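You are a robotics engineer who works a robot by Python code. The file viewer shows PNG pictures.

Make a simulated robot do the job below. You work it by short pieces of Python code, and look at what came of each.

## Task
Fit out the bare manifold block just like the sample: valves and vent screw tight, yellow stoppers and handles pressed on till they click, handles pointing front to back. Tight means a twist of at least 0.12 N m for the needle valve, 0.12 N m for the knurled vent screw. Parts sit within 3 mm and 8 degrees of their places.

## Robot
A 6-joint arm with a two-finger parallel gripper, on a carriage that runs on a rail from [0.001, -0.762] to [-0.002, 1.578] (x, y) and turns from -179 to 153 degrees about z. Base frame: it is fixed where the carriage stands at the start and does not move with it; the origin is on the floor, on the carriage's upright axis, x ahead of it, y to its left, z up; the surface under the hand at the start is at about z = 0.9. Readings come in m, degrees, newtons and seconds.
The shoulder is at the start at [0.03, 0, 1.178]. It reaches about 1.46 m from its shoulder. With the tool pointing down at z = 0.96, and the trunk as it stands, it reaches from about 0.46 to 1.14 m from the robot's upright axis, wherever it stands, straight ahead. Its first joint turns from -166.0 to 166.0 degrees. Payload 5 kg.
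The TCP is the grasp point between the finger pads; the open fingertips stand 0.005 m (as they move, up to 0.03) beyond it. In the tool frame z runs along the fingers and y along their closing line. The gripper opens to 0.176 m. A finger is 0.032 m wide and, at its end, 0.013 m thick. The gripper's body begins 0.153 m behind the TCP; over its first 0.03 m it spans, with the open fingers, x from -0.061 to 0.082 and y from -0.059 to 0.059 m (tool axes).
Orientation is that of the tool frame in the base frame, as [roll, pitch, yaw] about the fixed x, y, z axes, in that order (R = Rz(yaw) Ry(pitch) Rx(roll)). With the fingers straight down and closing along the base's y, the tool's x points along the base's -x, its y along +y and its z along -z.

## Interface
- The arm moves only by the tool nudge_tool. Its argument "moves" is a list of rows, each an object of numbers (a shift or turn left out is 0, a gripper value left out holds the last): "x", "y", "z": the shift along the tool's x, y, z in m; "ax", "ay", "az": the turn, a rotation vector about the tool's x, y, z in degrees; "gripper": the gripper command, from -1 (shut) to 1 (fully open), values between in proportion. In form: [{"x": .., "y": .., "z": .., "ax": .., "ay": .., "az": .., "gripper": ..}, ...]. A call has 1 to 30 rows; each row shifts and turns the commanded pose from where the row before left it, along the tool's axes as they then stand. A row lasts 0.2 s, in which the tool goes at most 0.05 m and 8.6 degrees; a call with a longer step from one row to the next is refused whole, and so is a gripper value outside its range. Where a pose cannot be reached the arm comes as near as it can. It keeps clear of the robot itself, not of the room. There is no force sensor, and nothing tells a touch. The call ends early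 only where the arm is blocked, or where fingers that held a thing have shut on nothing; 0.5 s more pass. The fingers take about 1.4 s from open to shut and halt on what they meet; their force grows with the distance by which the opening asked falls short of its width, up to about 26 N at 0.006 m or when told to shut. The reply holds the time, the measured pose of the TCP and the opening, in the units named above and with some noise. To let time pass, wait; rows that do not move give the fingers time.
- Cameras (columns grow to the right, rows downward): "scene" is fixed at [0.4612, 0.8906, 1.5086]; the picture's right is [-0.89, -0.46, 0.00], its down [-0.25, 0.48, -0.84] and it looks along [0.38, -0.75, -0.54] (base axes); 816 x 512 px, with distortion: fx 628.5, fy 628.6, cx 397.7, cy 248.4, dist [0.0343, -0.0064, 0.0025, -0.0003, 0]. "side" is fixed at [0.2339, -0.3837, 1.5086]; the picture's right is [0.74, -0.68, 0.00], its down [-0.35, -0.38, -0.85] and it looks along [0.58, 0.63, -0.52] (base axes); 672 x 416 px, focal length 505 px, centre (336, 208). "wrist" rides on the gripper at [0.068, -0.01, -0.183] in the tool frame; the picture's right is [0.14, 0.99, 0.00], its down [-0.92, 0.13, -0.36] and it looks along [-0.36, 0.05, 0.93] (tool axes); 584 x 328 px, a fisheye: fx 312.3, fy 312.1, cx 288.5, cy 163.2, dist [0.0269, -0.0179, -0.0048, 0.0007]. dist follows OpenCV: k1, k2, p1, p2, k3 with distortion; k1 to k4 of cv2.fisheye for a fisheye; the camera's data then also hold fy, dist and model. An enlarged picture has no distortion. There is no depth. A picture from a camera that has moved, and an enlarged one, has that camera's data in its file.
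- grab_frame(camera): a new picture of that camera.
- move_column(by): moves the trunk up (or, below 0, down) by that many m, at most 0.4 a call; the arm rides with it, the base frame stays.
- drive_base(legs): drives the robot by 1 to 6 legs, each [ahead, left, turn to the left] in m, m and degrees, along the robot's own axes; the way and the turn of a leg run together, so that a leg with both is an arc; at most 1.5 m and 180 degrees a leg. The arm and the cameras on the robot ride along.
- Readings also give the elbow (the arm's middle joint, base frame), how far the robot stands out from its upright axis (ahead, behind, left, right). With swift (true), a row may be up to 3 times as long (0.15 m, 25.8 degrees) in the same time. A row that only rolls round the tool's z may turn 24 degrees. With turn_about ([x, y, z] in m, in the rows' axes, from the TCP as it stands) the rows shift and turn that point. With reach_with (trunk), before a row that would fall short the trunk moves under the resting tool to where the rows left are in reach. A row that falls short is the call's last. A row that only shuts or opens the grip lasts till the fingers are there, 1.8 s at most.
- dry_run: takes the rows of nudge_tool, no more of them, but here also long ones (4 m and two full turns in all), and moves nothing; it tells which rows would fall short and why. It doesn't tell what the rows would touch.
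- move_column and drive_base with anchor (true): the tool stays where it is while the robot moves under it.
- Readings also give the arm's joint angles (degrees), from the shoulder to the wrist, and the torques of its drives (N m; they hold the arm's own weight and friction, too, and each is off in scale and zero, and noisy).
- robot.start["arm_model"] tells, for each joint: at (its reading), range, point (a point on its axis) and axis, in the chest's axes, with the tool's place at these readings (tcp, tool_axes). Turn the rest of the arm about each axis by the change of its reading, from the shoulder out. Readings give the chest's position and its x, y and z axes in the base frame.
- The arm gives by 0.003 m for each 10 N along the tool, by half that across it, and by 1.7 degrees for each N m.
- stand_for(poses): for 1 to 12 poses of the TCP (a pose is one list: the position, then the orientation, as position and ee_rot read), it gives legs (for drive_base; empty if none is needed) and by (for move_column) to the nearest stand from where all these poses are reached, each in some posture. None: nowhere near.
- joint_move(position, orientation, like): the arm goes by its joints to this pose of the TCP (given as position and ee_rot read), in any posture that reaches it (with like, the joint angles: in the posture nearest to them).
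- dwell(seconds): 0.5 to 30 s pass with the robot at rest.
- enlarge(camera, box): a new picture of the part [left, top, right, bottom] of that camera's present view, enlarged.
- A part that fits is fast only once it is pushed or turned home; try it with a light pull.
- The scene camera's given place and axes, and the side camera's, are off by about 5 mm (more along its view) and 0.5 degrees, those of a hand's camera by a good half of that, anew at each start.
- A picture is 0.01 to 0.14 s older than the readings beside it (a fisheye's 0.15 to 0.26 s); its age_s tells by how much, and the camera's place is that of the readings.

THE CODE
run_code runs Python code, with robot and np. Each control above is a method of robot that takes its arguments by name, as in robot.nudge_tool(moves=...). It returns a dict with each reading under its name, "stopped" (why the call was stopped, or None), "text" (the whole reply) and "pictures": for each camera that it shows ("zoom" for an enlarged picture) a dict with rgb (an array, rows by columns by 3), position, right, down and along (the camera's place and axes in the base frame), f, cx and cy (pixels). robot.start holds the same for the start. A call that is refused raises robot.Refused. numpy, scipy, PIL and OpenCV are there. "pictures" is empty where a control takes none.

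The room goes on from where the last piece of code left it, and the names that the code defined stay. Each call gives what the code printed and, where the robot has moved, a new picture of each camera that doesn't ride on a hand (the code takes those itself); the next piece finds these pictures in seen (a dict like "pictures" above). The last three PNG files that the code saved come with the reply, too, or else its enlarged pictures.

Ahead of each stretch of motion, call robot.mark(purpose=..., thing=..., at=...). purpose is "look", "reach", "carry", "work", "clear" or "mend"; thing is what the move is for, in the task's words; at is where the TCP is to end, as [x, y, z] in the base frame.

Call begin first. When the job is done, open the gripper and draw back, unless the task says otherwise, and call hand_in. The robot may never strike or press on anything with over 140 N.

Request:
begin()

```text
The code runs in /workdir/runs/start0.
t: 0.0
position: [0.6665, -0.1851, 1.1892]
ee_rot: [179.9, 0.1, 179.9]
finger_gap: 0.1758
joint angles: [16.2, 19.9, 0.0, 107.9, 0.0, 52.3, -16.2]
joint torques: [-0.69, -47.53, 2.04, -27.91, -0.16, -0.08, -0.13]
elbow: [0.2815, -0.0751, 1.7719]
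trunk travel left (down, up): [-0.145, 0.205]
robot x, y, heading: [0.0022, 0.0016, 0.1]
stands out: [0.732, 0.247, 1.808, 0.992]
chest position: [0.0003, 0.0001, 1.1772]
chest axes: [[1.0, 0.0, 0.0], [0.0, 1.0, 0.0], [0.0, 0.0, 1.0]]
at 0 s; pictures: scene, side
```

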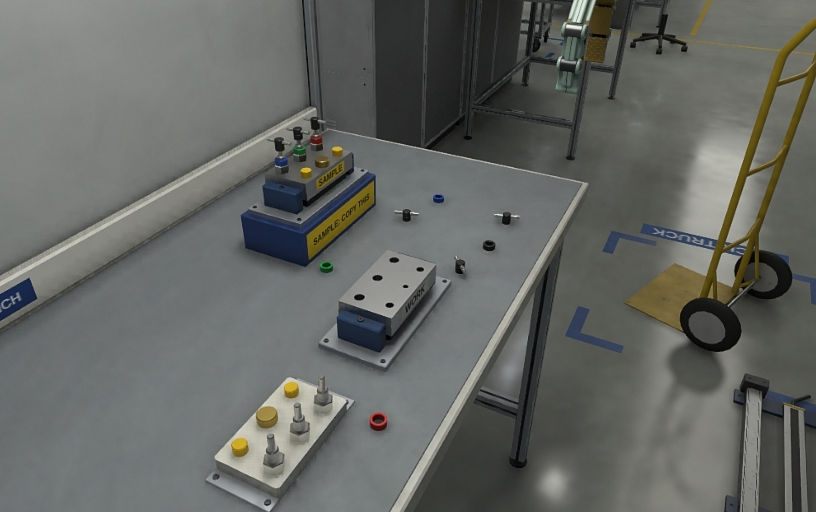

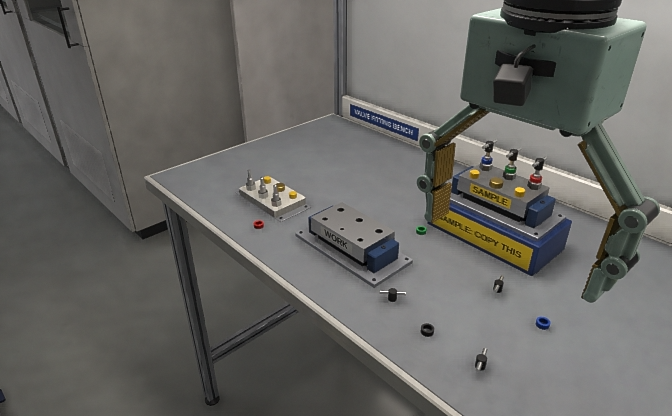

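```python
import numpy as np, cv2
from PIL import Image
print(robot.start.keys())
for k,v in robot.start.items():
    if k not in('pictures',): print(k, v)
for c,p in robot.start['pictures'].items():
    print(c,{k:(v if k!='rgb' else v.shape) for k,v in p.items()})
r=robot.enlarge(camera='scene',box=[230,100,390,270])
print(r['text'])
print({k:(v if k!='rgb' else v.shape) for k,v in r['pictures']['zoom'].items()})
r=robot.enlarge(camera='side',box=[420,130,580,280])
r=robot.enlarge(camera='scene',box=[200,360,400,512])
```

```text
dict_keys(['stopped', 'text', 't', 'position', 'ee_rot', 'finger_gap', 'joint angles', 'joint torques', 'elbow', 'trunk travel left (down, up)', 'robot x, y, heading', 'stands out', 'chest position', 'chest axes', 'pictures', 'arm_model'])
stopped None
text t: 0.0
position: [0.6665, -0.1851, 1.1892]
ee_rot: [179.9, 0.1, 179.9]
finger_gap: 0.1758
joint angles: [16.2, 19.9, 0.0, 107.9, 0.0, 52.3, -16.2]
joint torques: [-0.69, -47.53, 2.04, -27.91, -0.16, -0.08, -0.13]
elbow: [0.2815, -0.0751, 1.7719]
trunk travel left (down, up): [-0.145, 0.205]
robot x, y, heading: [0.0022, 0.0016, 0.1]
stands out: [0.732, 0.247, 1.808, 0.992]
chest position: [0.0003, 0.0001, 1.1772]
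chest axes: [[1.0, 0.0, 0.0], [0.0, 1.0, 0.0], [0.0, 0.0, 1.0]]
t 0.0
position [0.6665, -0.1851, 1.1892]
ee_rot [179.9, 0.1, 179.9]
finger_gap 0.1758
joint angles [16.2, 19.9, 0.0, 107.9, 0.0, 52.3, -16.2]
joint torques [-0.69, -47.53, 2.04, -27.91, -0.16, -0.08, -0.13]
elbow [0.2815, -0.0751, 1.7719]
trunk travel left (down, up) [-0.145, 0.205]
robot x, y, heading [0.0022, 0.0016, 0.1]
stands out [0.732, 0.247, 1.808, 0.992]
chest position [0.0003, 0.0001, 1.1772]
chest axes [[1.0, 0.0, 0.0], [0.0, 1.0, 0.0], [0.0, 0.0, 1.0]]
arm_model {'at': [16.21, 19.86, 0.0, 107.88, 0.0, 52.26, -16.21], 'range': [[-164.0, 164.0], [-84.0, 118.0], [0.0, 0.0], [2.0, 147.0], [-164.0, 164.0], [-115.0, 115.0], [-172.0, 172.0]], 'point': [[0.03, 0.0, -0.178], [0.03, 0.0, 0.0], [0.0936, -0.0185, 0.1833], [0.2825, -0.0734, 0.5957], [0.4233, -0.1144, 0.5391], [0.6662, -0.185, 0.3434], [0.6662, -0.185, 0.2734]], 'axis': [[0.0, 0.0, -1.0], [0.2792, 0.9602, 0.0], [0.0, 0.0, 0.0], [0.2792, 0.9602, 0.0], [0.7594, -0.2208, -0.612], [0.2792, 0.9602, 0.0], [0.0, 0.0, -1.0]], 'slides': [False, False, False, False, False, False, False], 'tcp': [0.6662, -0.185, 0.0104], 'tool_axes': [[-1.0, 0.0, 0.0], [0.0, 1.0, 0.0], [0.0, 0.0, -1.0]]}
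scene {'position': array([0.4612, 0.8906, 1.5086]), 'right': array([-0.8894, -0.4571,  0.    ]), 'down': array([-0.2476,  0.4817, -0.8406]), 'along': array([ 0.3843, -0.7477, -0.5416]), 'f': 628.5, 'cx': 397.7, 'cy': 248.4, 'fy': 628.6, 'dist': array([ 0.0343, -0.0064,  0.0025, -0.0003,  0.    ]), 'model': 'radial', 'age_s': 0.075, 'rgb': (512, 816, 3)}
wrist {'position': array([ 0.5978, -0.1953,  1.3708]), 'right': array([-1.376e-01,  9.905e-01,  4.000e-04]), 'down': array([0.924 , 0.1282, 0.3603]), 'along': array([ 0.3568,  0.0498, -0.9328]), 'f': 312.3, 'cx': 288.5, 'cy': 163.2, 'fy': 312.1, 'dist': array([ 0.0269, -0.0179, -0.0048,  0.0007]), 'model': 'fisheye', 'age_s': 0.243, 'rgb': (328, 584, 3)}
side {'position': array([ 0.2339, -0.3837,  1.5086]), 'right': array([ 0.7377, -0.6751,  0.    ]), 'down': array([-0.351 , -0.3836, -0.8542]), 'along': array([ 0.5767,  0.6301, -0.5199]), 'f': 505.2, 'cx': 336.0, 'cy': 208.0, 'age_s': 0.078, 'rgb': (416, 672, 3)}
3.00 times; it has an f, cx and cy of its own
{'position': array([0.4612, 0.8906, 1.5086]), 'right': array([-0.8894, -0.4571,  0.    ]), 'down': array([-0.2476,  0.4817, -0.8406]), 'along': array([ 0.3843, -0.7477, -0.5416]), 'f': 1885.9, 'cx': 670.3, 'cy': 445.0, 'age_s': 0.075, 'rgb': (510, 816, 3)}
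at 0 s; pictures: 002_zoom.png, 003_zoom.png, 004_zoom.png
```

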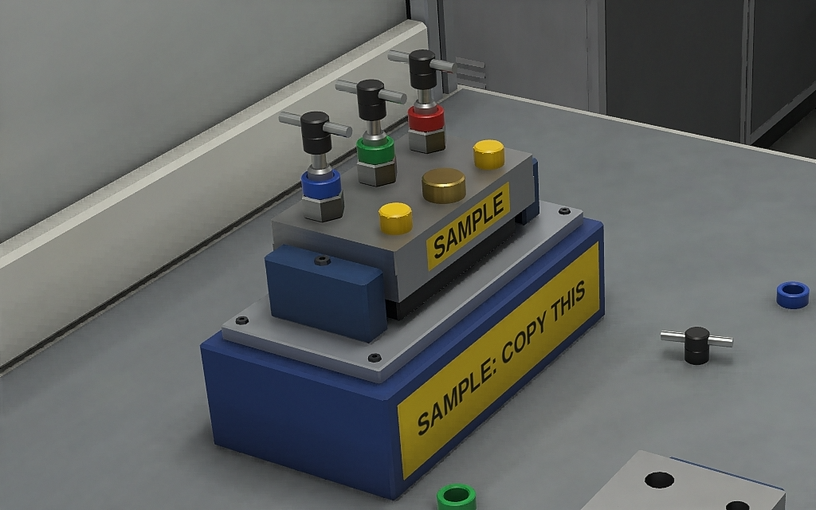

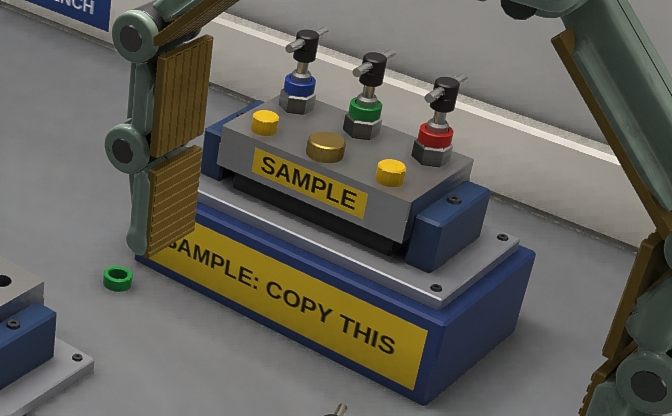

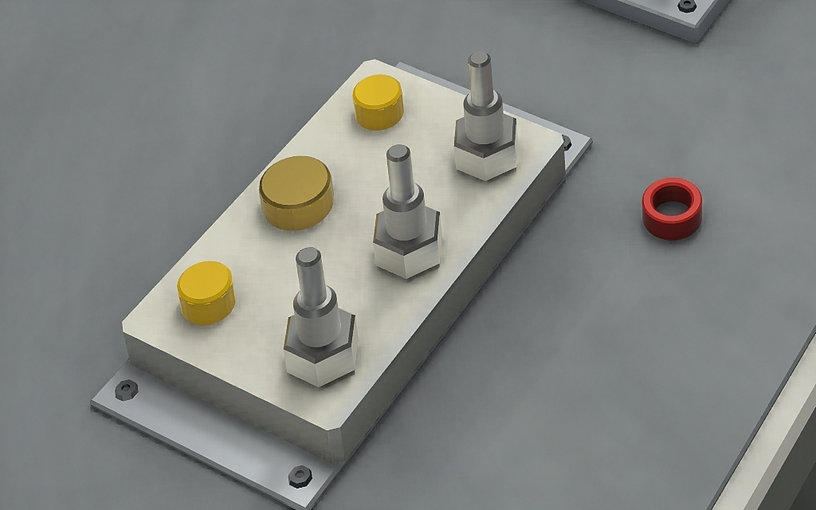

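```python
Z={}
def zoom(cam,box,name=None):
    r=robot.enlarge(camera=cam,box=[int(b) for b in box])
    p=r['pictures']['zoom']
    if name: Z[name]=p
    return p
zoom('scene',[310,230,470,375],'sc_work')
zoom('side',[285,190,425,295],'sd_work')
zoom('side',[225,160,325,235],'sd_tray')
```

```text
at 0 s; pictures: 005_zoom.png, 006_zoom.png, 007_zoom.png
```

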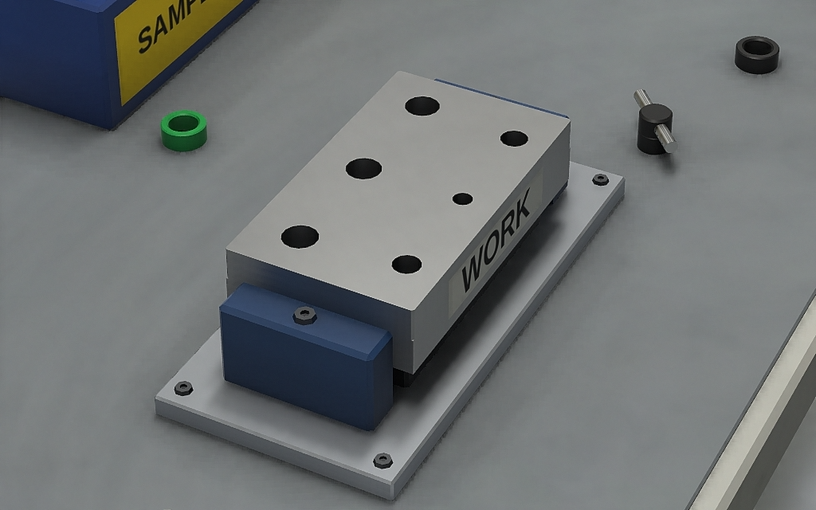

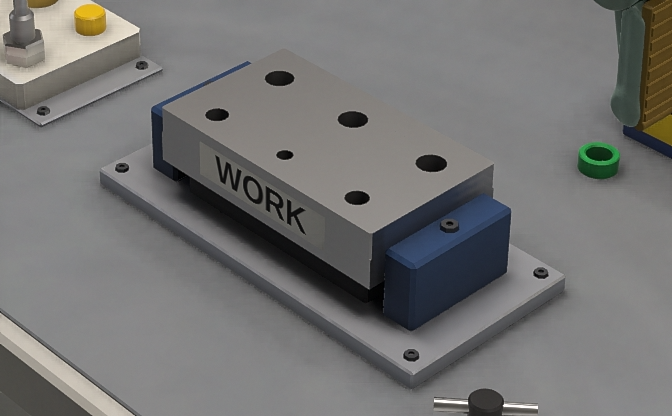

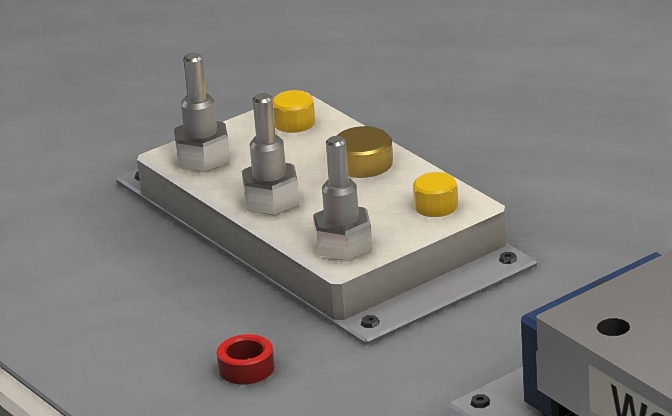

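```python
p=zoom('scene',[385,180,535,285],'sc_loose'); Image.fromarray(p['rgb']).save('a.png')
p=zoom('side',[370,260,565,380],'sd_loose'); Image.fromarray(p['rgb']).save('b.png')
r=robot.grab_frame(camera='wrist'); W0=r['pictures']['wrist']
Image.fromarray(W0['rgb']).resize((1168,656),Image.LANCZOS).save('c.png')
```

```text
at 0 s; pictures: a.png, b.png, c.png
```

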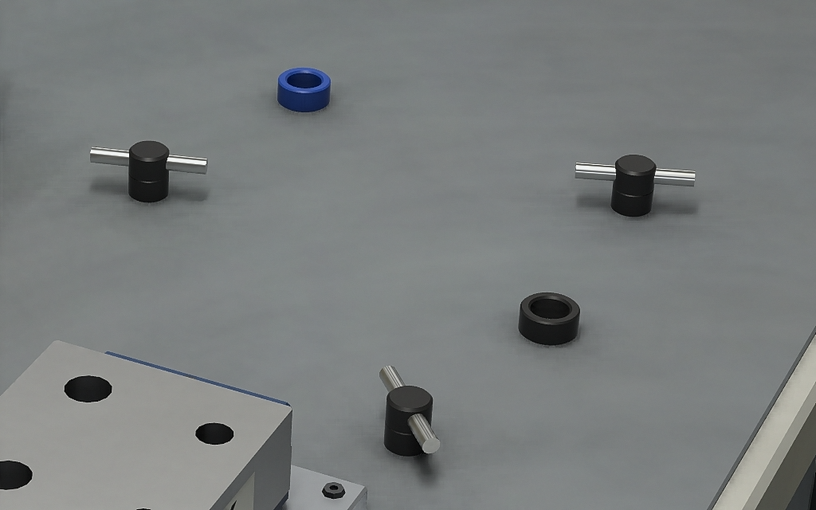

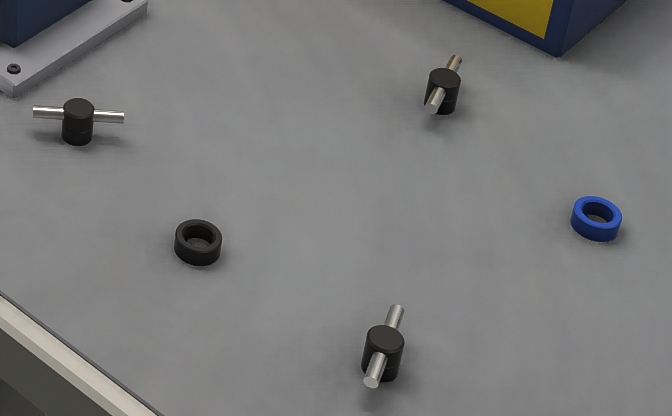

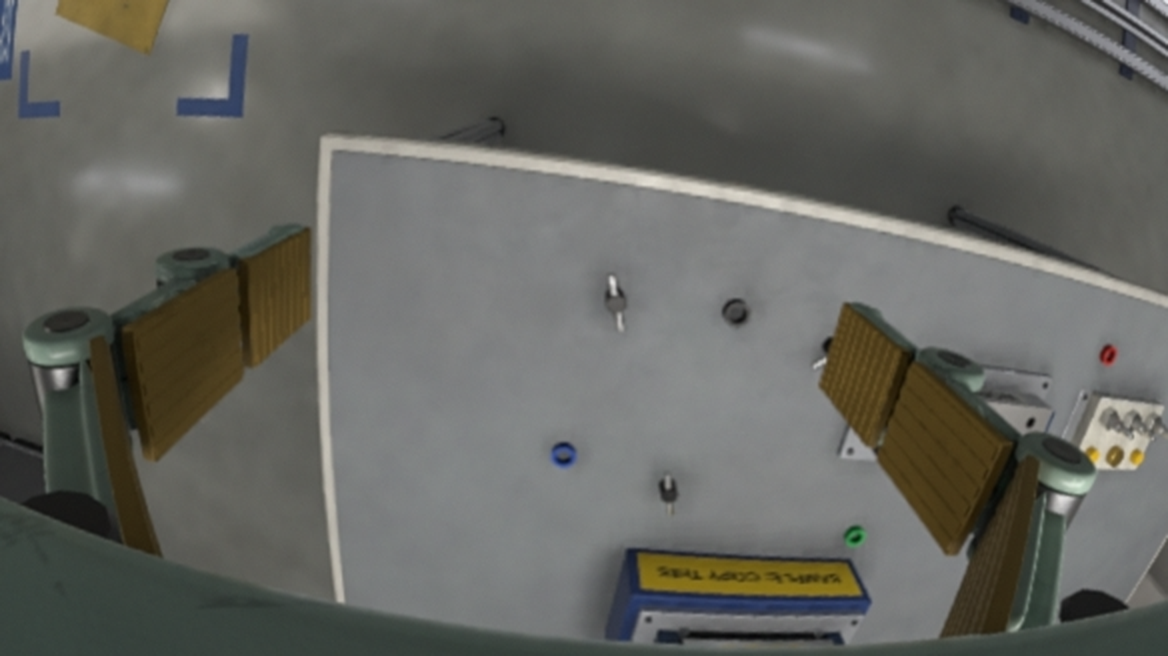

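```python
def ray(p,u,v):
    if p.get('model')=='fisheye':
        K=np.array([[p['f'],0,p['cx']],[0,p['fy'],p['cy']],[0,0,1]])
        x,y=cv2.fisheye.undistortPoints(np.array([[[u,v]]],float),K,np.array(p['dist'],float))[0,0]
    elif p.get('model')=='radial':
        K=np.array([[p['f'],0,p['cx']],[0,p['fy'],p['cy']],[0,0,1]])
        x,y=cv2.undistortPoints(np.array([[[u,v]]],float),K,np.array(p['dist'],float))[0,0]
    else:
        x=(u-p['cx'])/p['f']; y=(v-p['cy'])/p['f']
    d=p['along']+x*p['right']+y*p['down']
    return np.array(p['position'],float), d/np.linalg.norm(d)
def proj(p,X):
    d=np.array(X,float)-p['position']
    c=np.array([d@p['right'],d@p['down'],d@p['along']])
    if p.get('model')=='fisheye':
        K=np.array([[p['f'],0,p['cx']],[0,p['fy'],p['cy']],[0,0,1]])
        return cv2.fisheye.projectPoints(c.reshape(1,1,3),np.zeros(3),np.zeros(3),K,np.array(p['dist'],float))[0][0,0]
    if p.get('model')=='radial':
        K=np.array([[p['f'],0,p['cx']],[0,p['fy'],p['cy']],[0,0,1]])
        return cv2.projectPoints(c.reshape(1,1,3),np.zeros(3),np.zeros(3),K,np.array(p['dist'],float))[0][0,0]
    return np.array([p['cx']+p['f']*c[0]/c[2],p['cy']+p['f']*c[1]/c[2]])
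def tri(obs):
    A=np.zeros((3,3));b=np.zeros(3);R=[]
    for p,u,v in obs:
        o,d=ray(p,u,v);M=np.eye(3)-np.outer(d,d);A+=M;b+=M@o;R.append((o,M))
    X=np.linalg.solve(A,b)
    return X,[np.linalg.norm(M@(X-o)) for o,M in R]
def onz(p,u,v,z):
    o,d=ray(p,u,v);return o+d*(z-o[2])/d[2]
np.set_printoptions(precision=4,suppress=True,linewidth=150)
sc={'v1':(299.5,236.5),'v2':(363.5,168.5),'v3':(422,105.5),'s1':(406,264),'vent':(462.5,198.5),'s2':(513.5,138)}
sd={'v1':(279.5,78.5),'v2':(352.5,119),'v3':(431,163),'s1':(217,114.5),'vent':(285,155),'s2':(357,198)}
for k in sc: print(k,*tri([(Z['sc_work'],*sc[k]),(Z['sd_work'],*sd[k])]))
p=zoom('scene',[255,105,355,190],'sc_samp'); Image.fromarray(p['rgb']).resize((1632,1020),Image.LANCZOS).save('a.png')
p=zoom('side',[460,135,560,204],'sd_samp'); Image.fromarray(p['rgb']).resize((1344,832),Image.LANCZOS).save('b.png')
```

```text
v1 [0.8439 0.27   0.9583] [np.float64(0.001879557810318122), np.float64(0.0018795578103181162)]
v2 [0.8439 0.2158 0.9585] [np.float64(0.0021546723663674787), np.float64(0.0021546723663675633)]
v3 [0.844  0.1613 0.9585] [np.float64(0.0022269423548354726), np.float64(0.0022269423548355485)]
s1 [0.7967 0.2661 0.9581] [np.float64(0.001906251941440115), np.float64(0.0019062519414400226)]
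vent [0.7967 0.2155 0.9581] [np.float64(0.002112325414854024), np.float64(0.0021123254148536805)]
s2 [0.7969 0.1652 0.958 ] [np.float64(0.002106944389535225), np.float64(0.0021069443895351857)]
at 0 s; pictures: a.png, b.png
```

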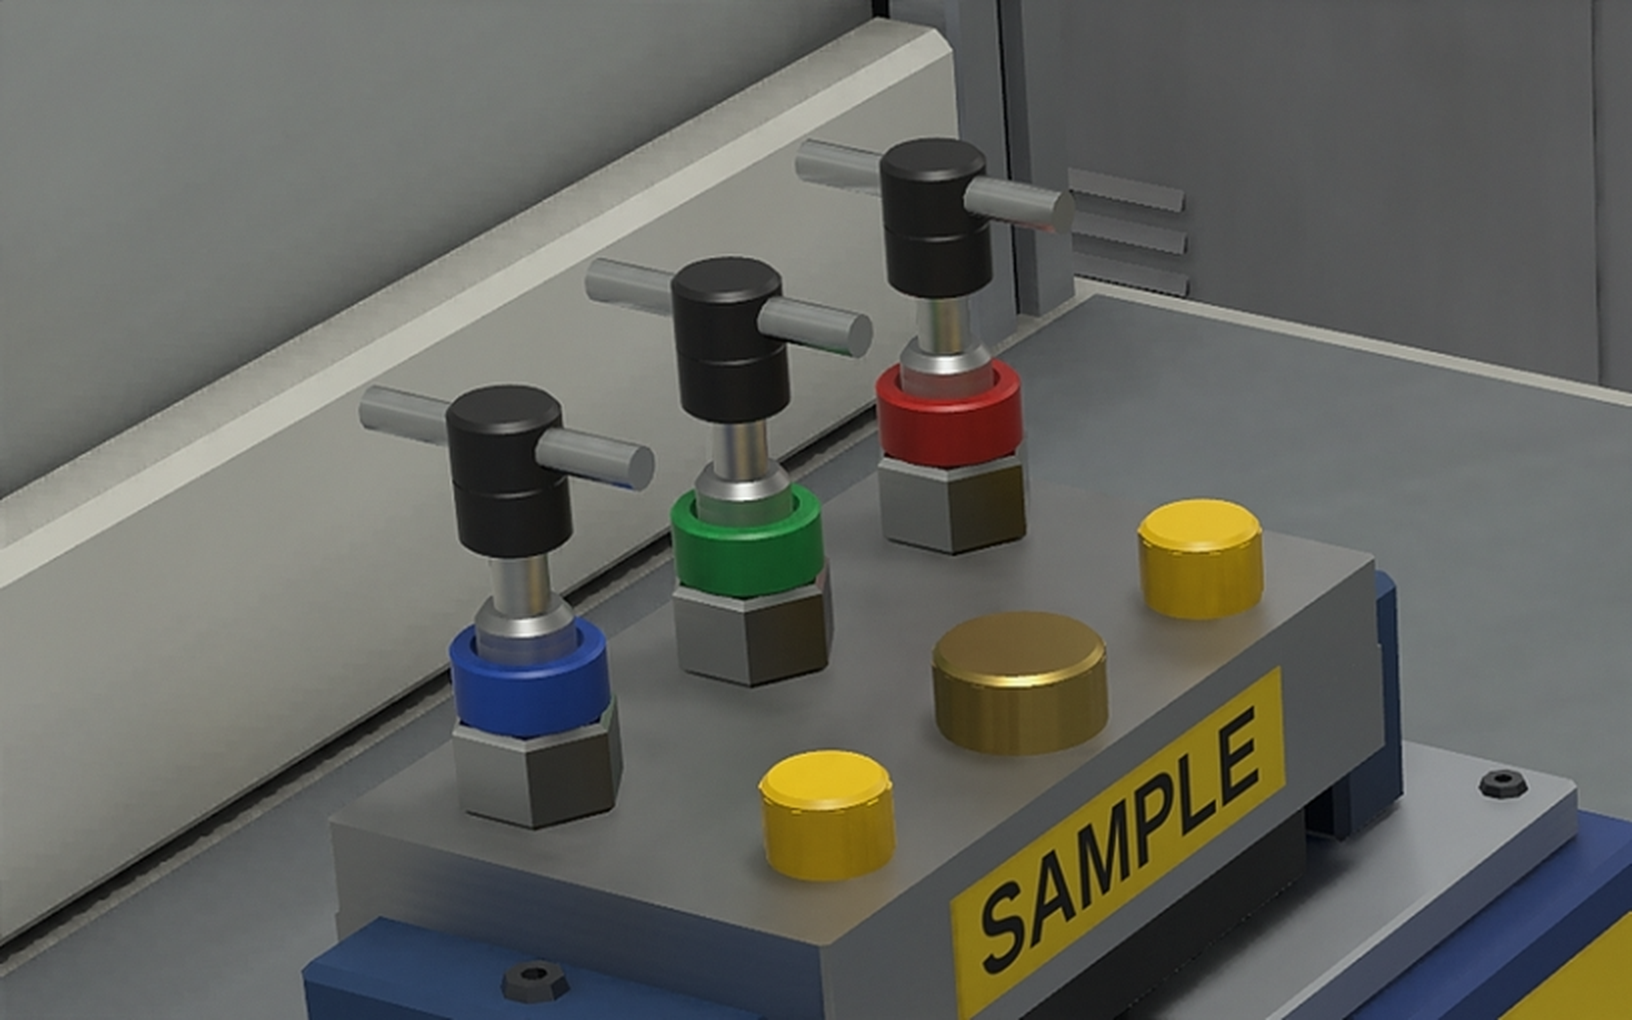

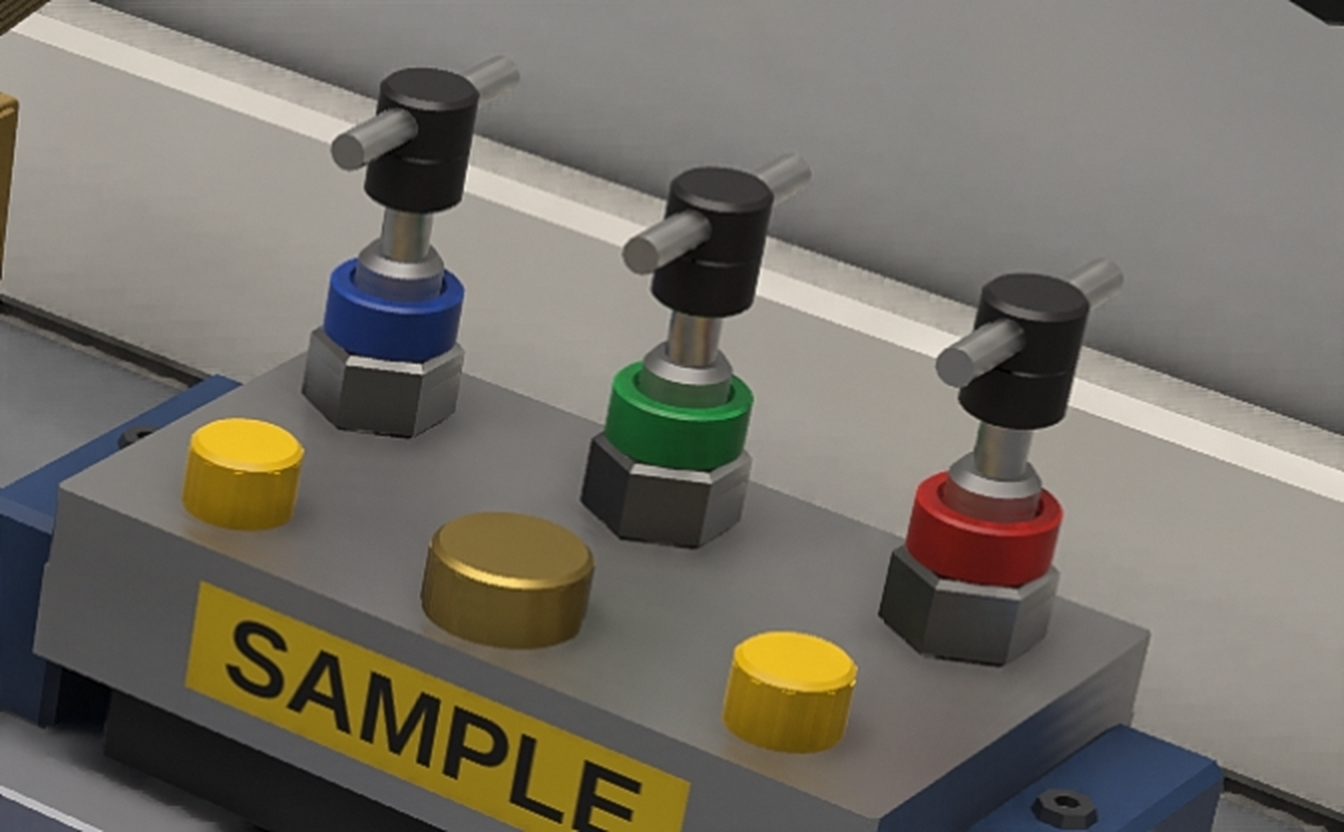

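```python
S0=robot.start['pictures']
def zoom_at(cam,X,name=None,k=6.0,pc=None):
    p=pc if pc is not None else S0[cam]
    u,v=proj(p,X);H,W=p['rgb'].shape[:2]
    w=W/k;h=H/k
    l=min(max(u-w/2,0),W-w);t=min(max(v-h/2,0),H-h)
    return zoom(cam,[round(l),round(t),round(l)+round(w),round(t)+round(h)],name)
def save(p,fn,s=2):
    im=p['rgb'] if isinstance(p,dict) else p
    Image.fromarray(im).resize((int(im.shape[1]*s),int(im.shape[0]*s)),Image.LANCZOS).save(fn)
p=zoom('scene',[205,370,365,480],'sc_tray');save(p,'a.png')
p=zoom('side',[218,160,330,229],'sd_tray');save(p,'b.png')
p=zoom('side',[400,0,672,320],'sd_grip');save(p,'c.png')
```

```text
at 0 s; pictures: a.png, b.png, c.png
```

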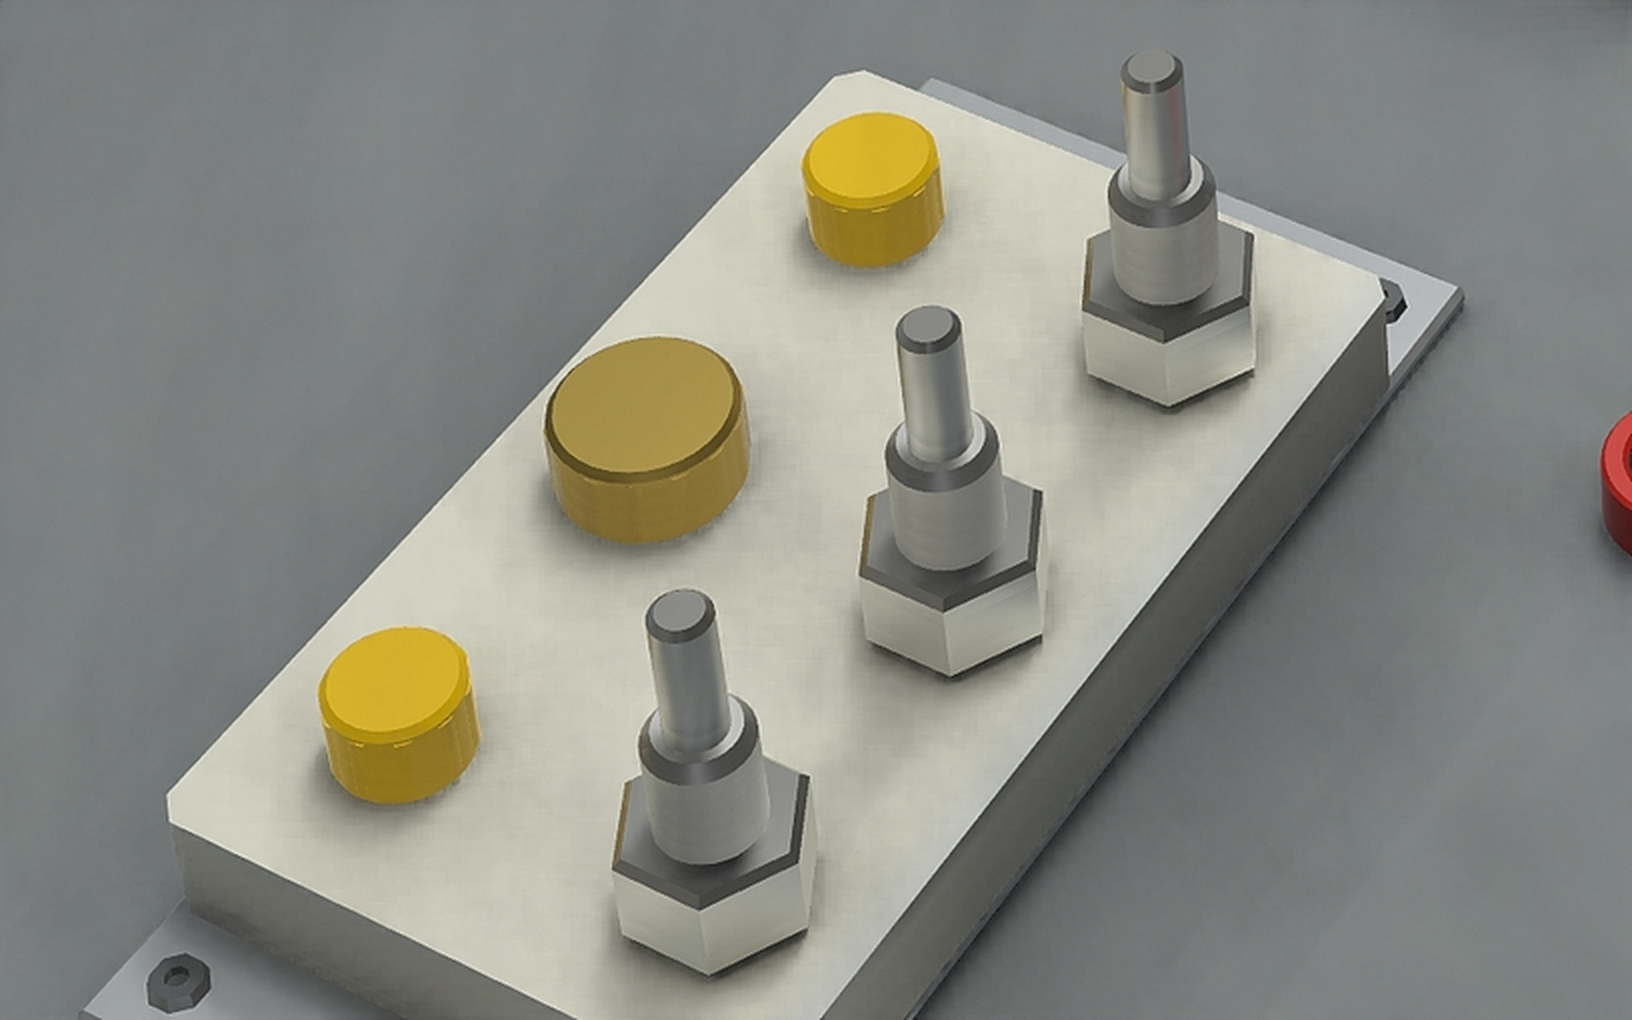

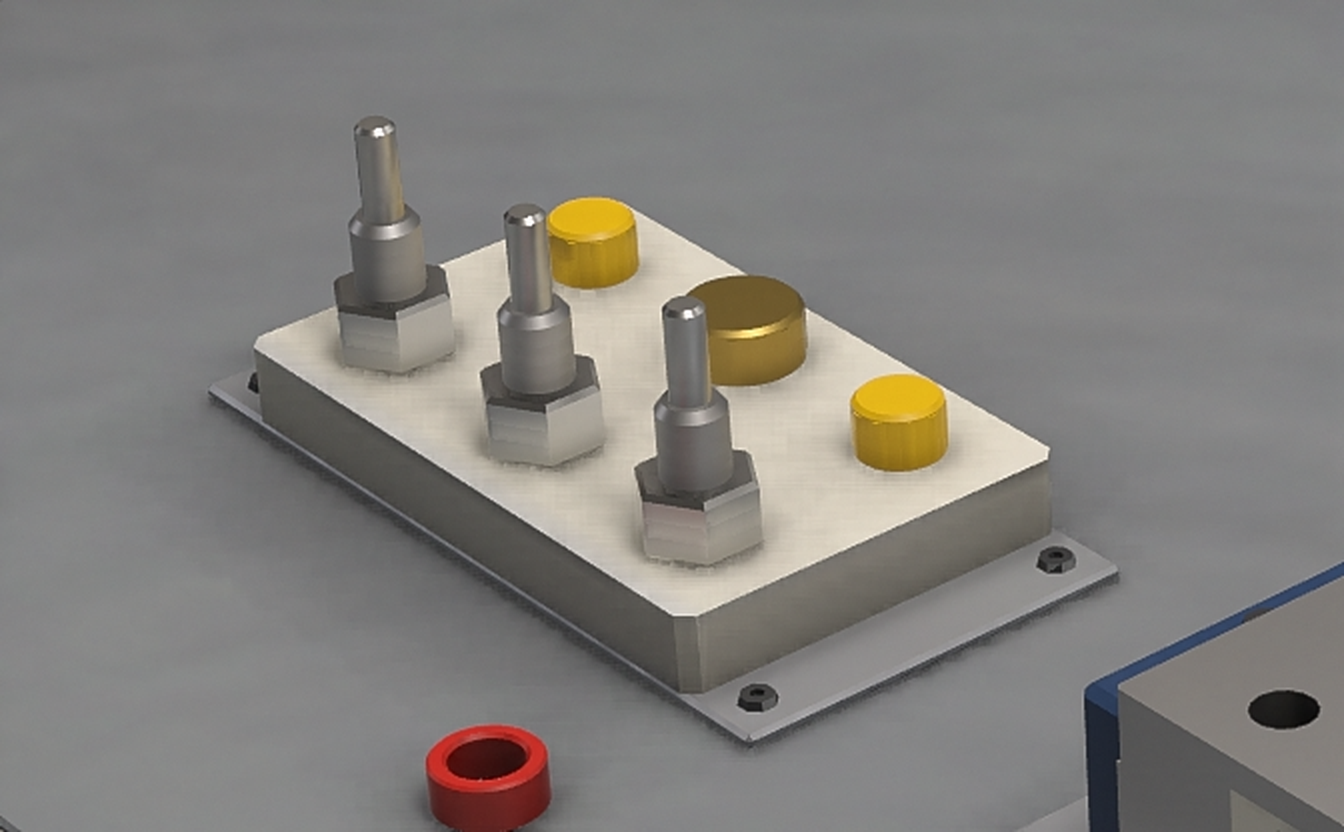

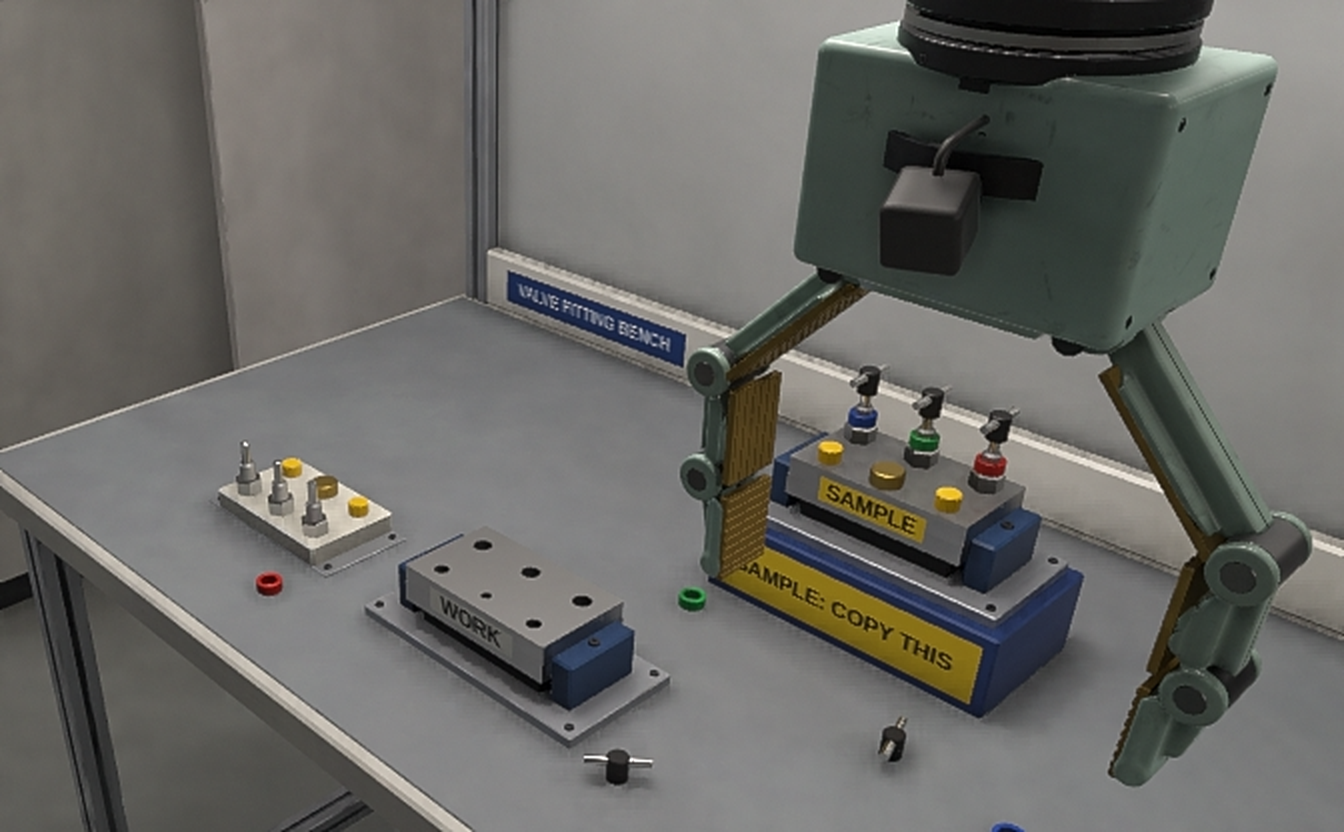

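```python
def h(u,v,s=2): return ((u+0.5)/s-0.5,(v+0.5)/s-0.5)
sc2={'tv1':(681,610),'tv2':(928.5,325),'tv3':(1151.5,67),'ts1':(395,680),'tvent':(644,405),'ts2':(871,156)}
sd2={'tv1':(374.5,123),'tv2':(524.5,212),'tv3':(683.5,304),'ts1':(592,216),'tvent':(745,302),'ts2':(898.5,395)}
for k in sc2: print(k,*tri([(Z['sc_tray'],*h(*sc2[k])),(Z['sd_tray'],*h(*sd2[k]))]))
p=zoom('scene',[505,10,641,95],'sc_f0');save(p,'a.png')
p=zoom('side',[400,125,480,230],'sd_fL0');save(p,'b.png')
p=zoom('side',[560,195,672,310],'sd_fR0');save(p,'c.png')
```

```text
tv1 [0.799  0.5377 0.9661] [np.float64(0.0012631121246583993), np.float64(0.0012631121246587157)]
tv2 [0.7991 0.4874 0.9659] [np.float64(0.0013395307139349897), np.float64(0.0013395307139349771)]
tv3 [0.7993 0.4371 0.9661] [np.float64(0.0015288612862013815), np.float64(0.0015288612862013025)]
ts1 [0.8479 0.5378 0.9279] [np.float64(0.0014943505724195163), np.float64(0.0014943505724197951)]
tvent [0.8483 0.4872 0.9278] [np.float64(0.0018721688172124598), np.float64(0.0018721688172120617)]
ts2 [0.8478 0.4371 0.9279] [np.float64(0.0016470074006941391), np.float64(0.001647007400694335)]
at 0 s; pictures: a.png, b.png, c.png
```

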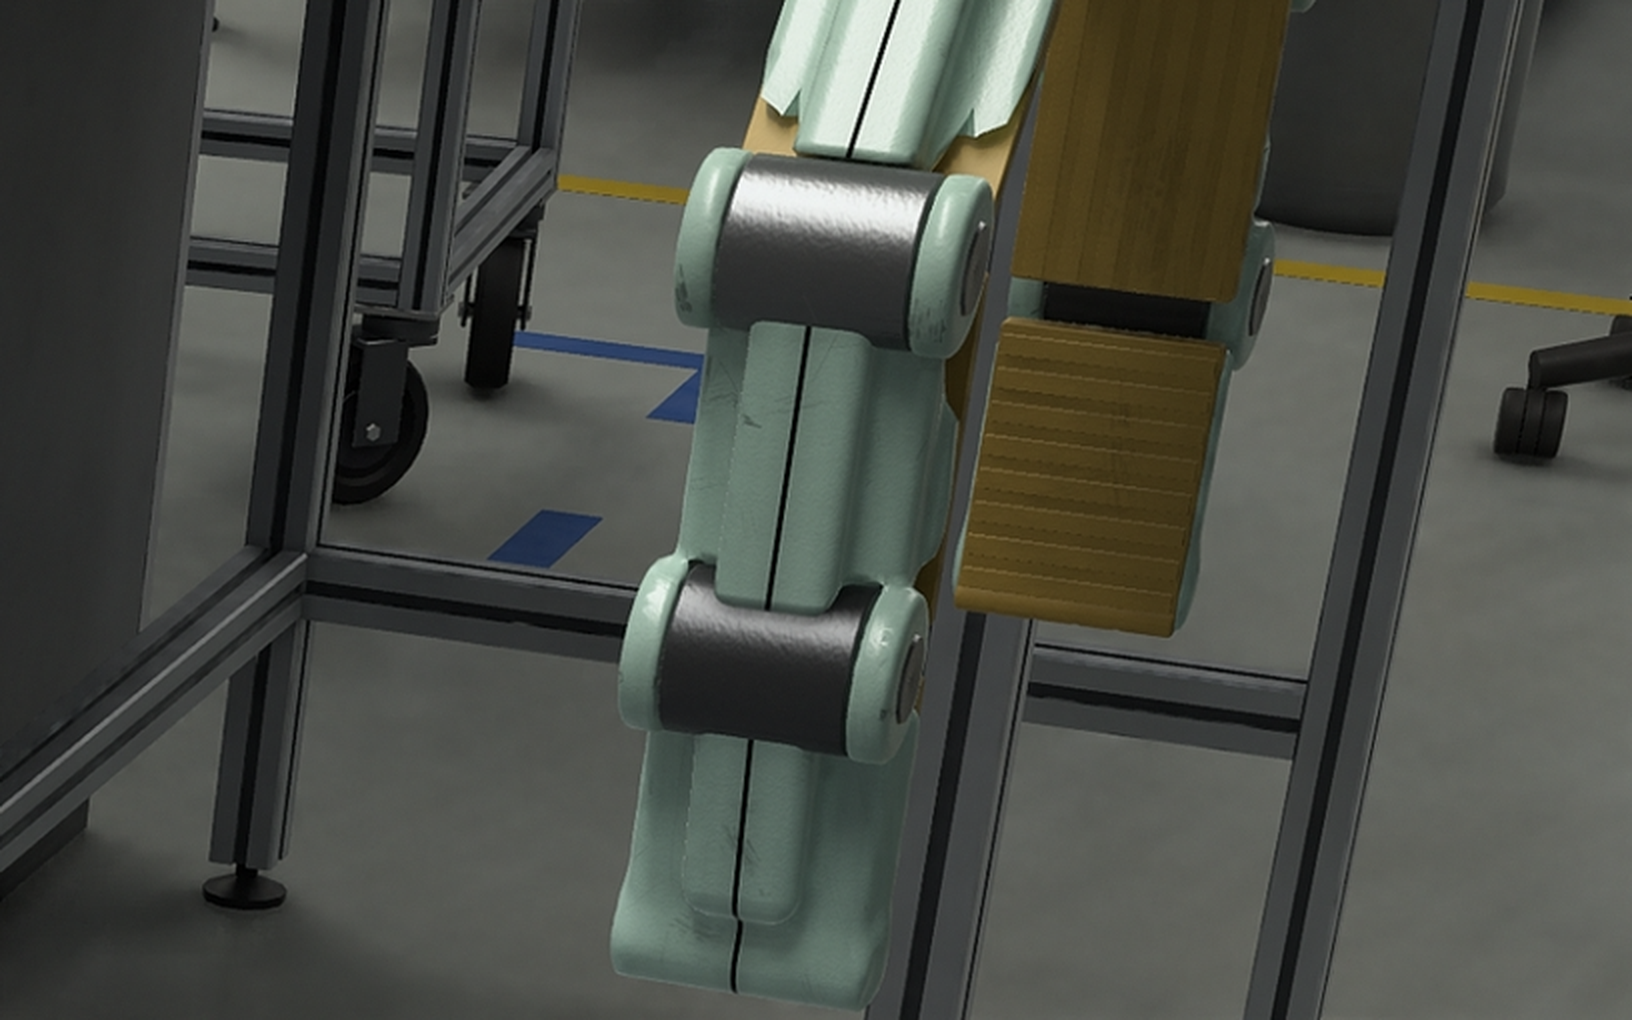

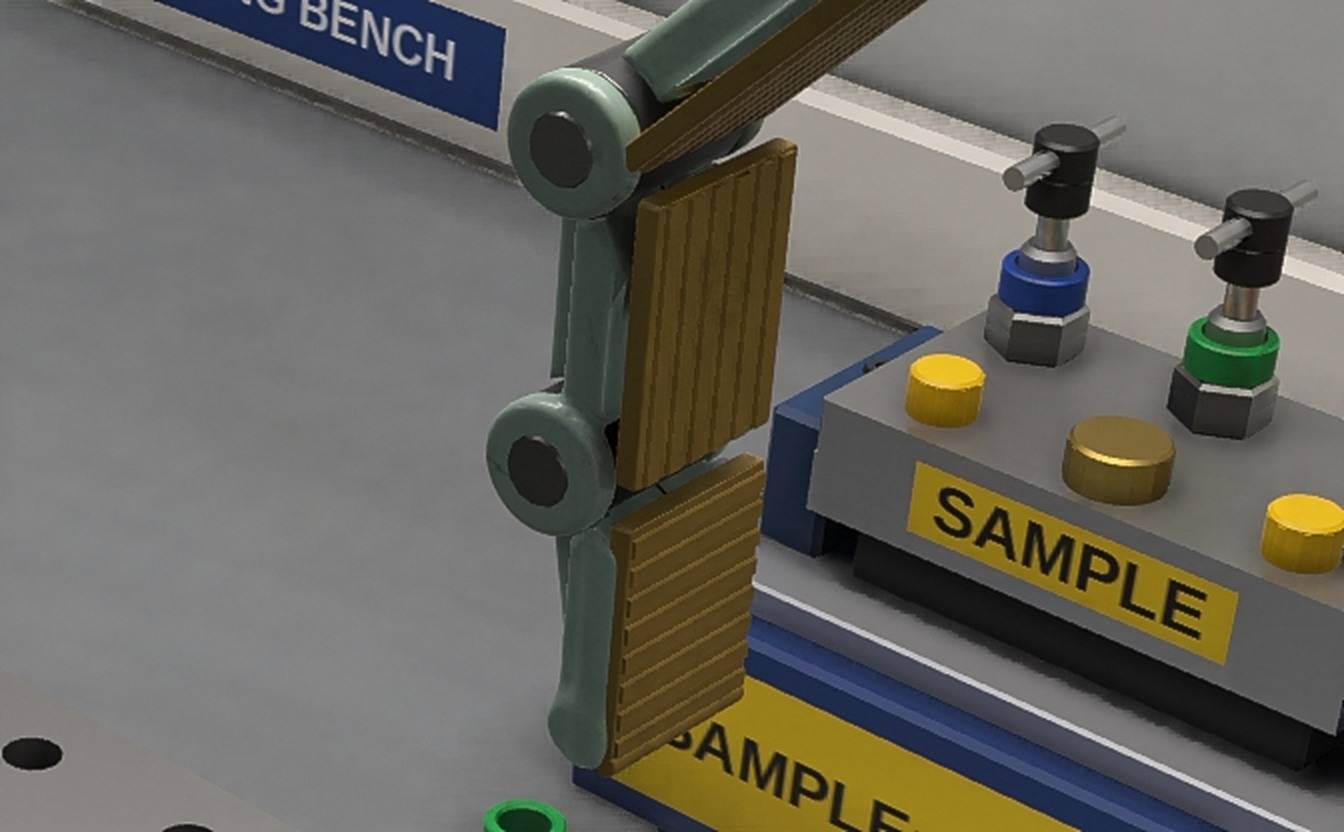

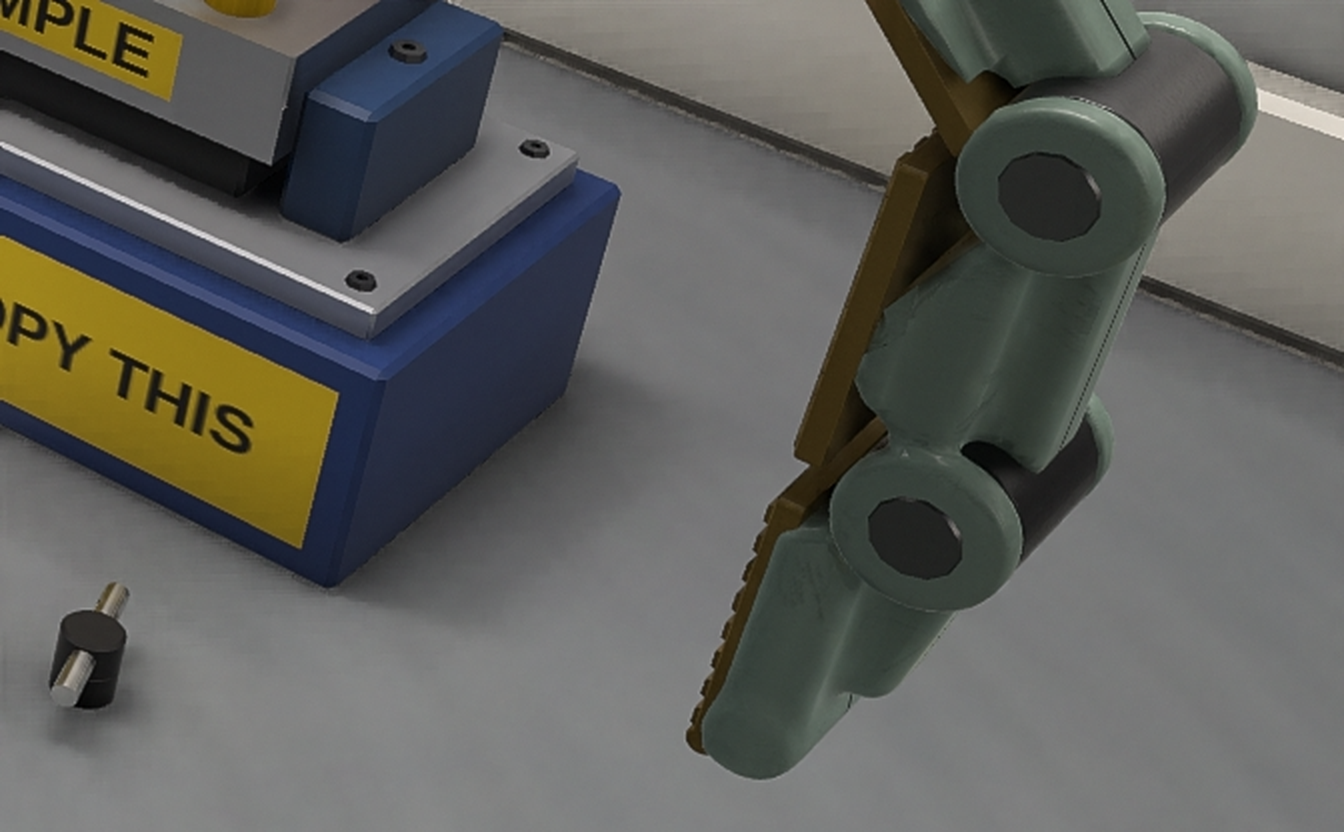

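```python
p=zoom('wrist',[260,125,440,285],'w0_a');save(p,'a.png');print({k:v for k,v in p.items() if k!='rgb'})
p=zoom('wrist',[0,100,170,240],'w0_L');save(p,'b.png')
p=zoom('wrist',[395,140,584,285],'w0_R');save(p,'c.png')
```

```text
{'position': array([ 0.5978, -0.1953,  1.3708]), 'right': array([-0.1376,  0.9905,  0.0004]), 'down': array([0.924 , 0.1282, 0.3603]), 'along': array([ 0.3568,  0.0498, -0.9328]), 'f': 898.4, 'cx': 86.1, 'cy': 151.3, 'age_s': 0.243}
at 0 s; pictures: a.png, b.png, c.png
```

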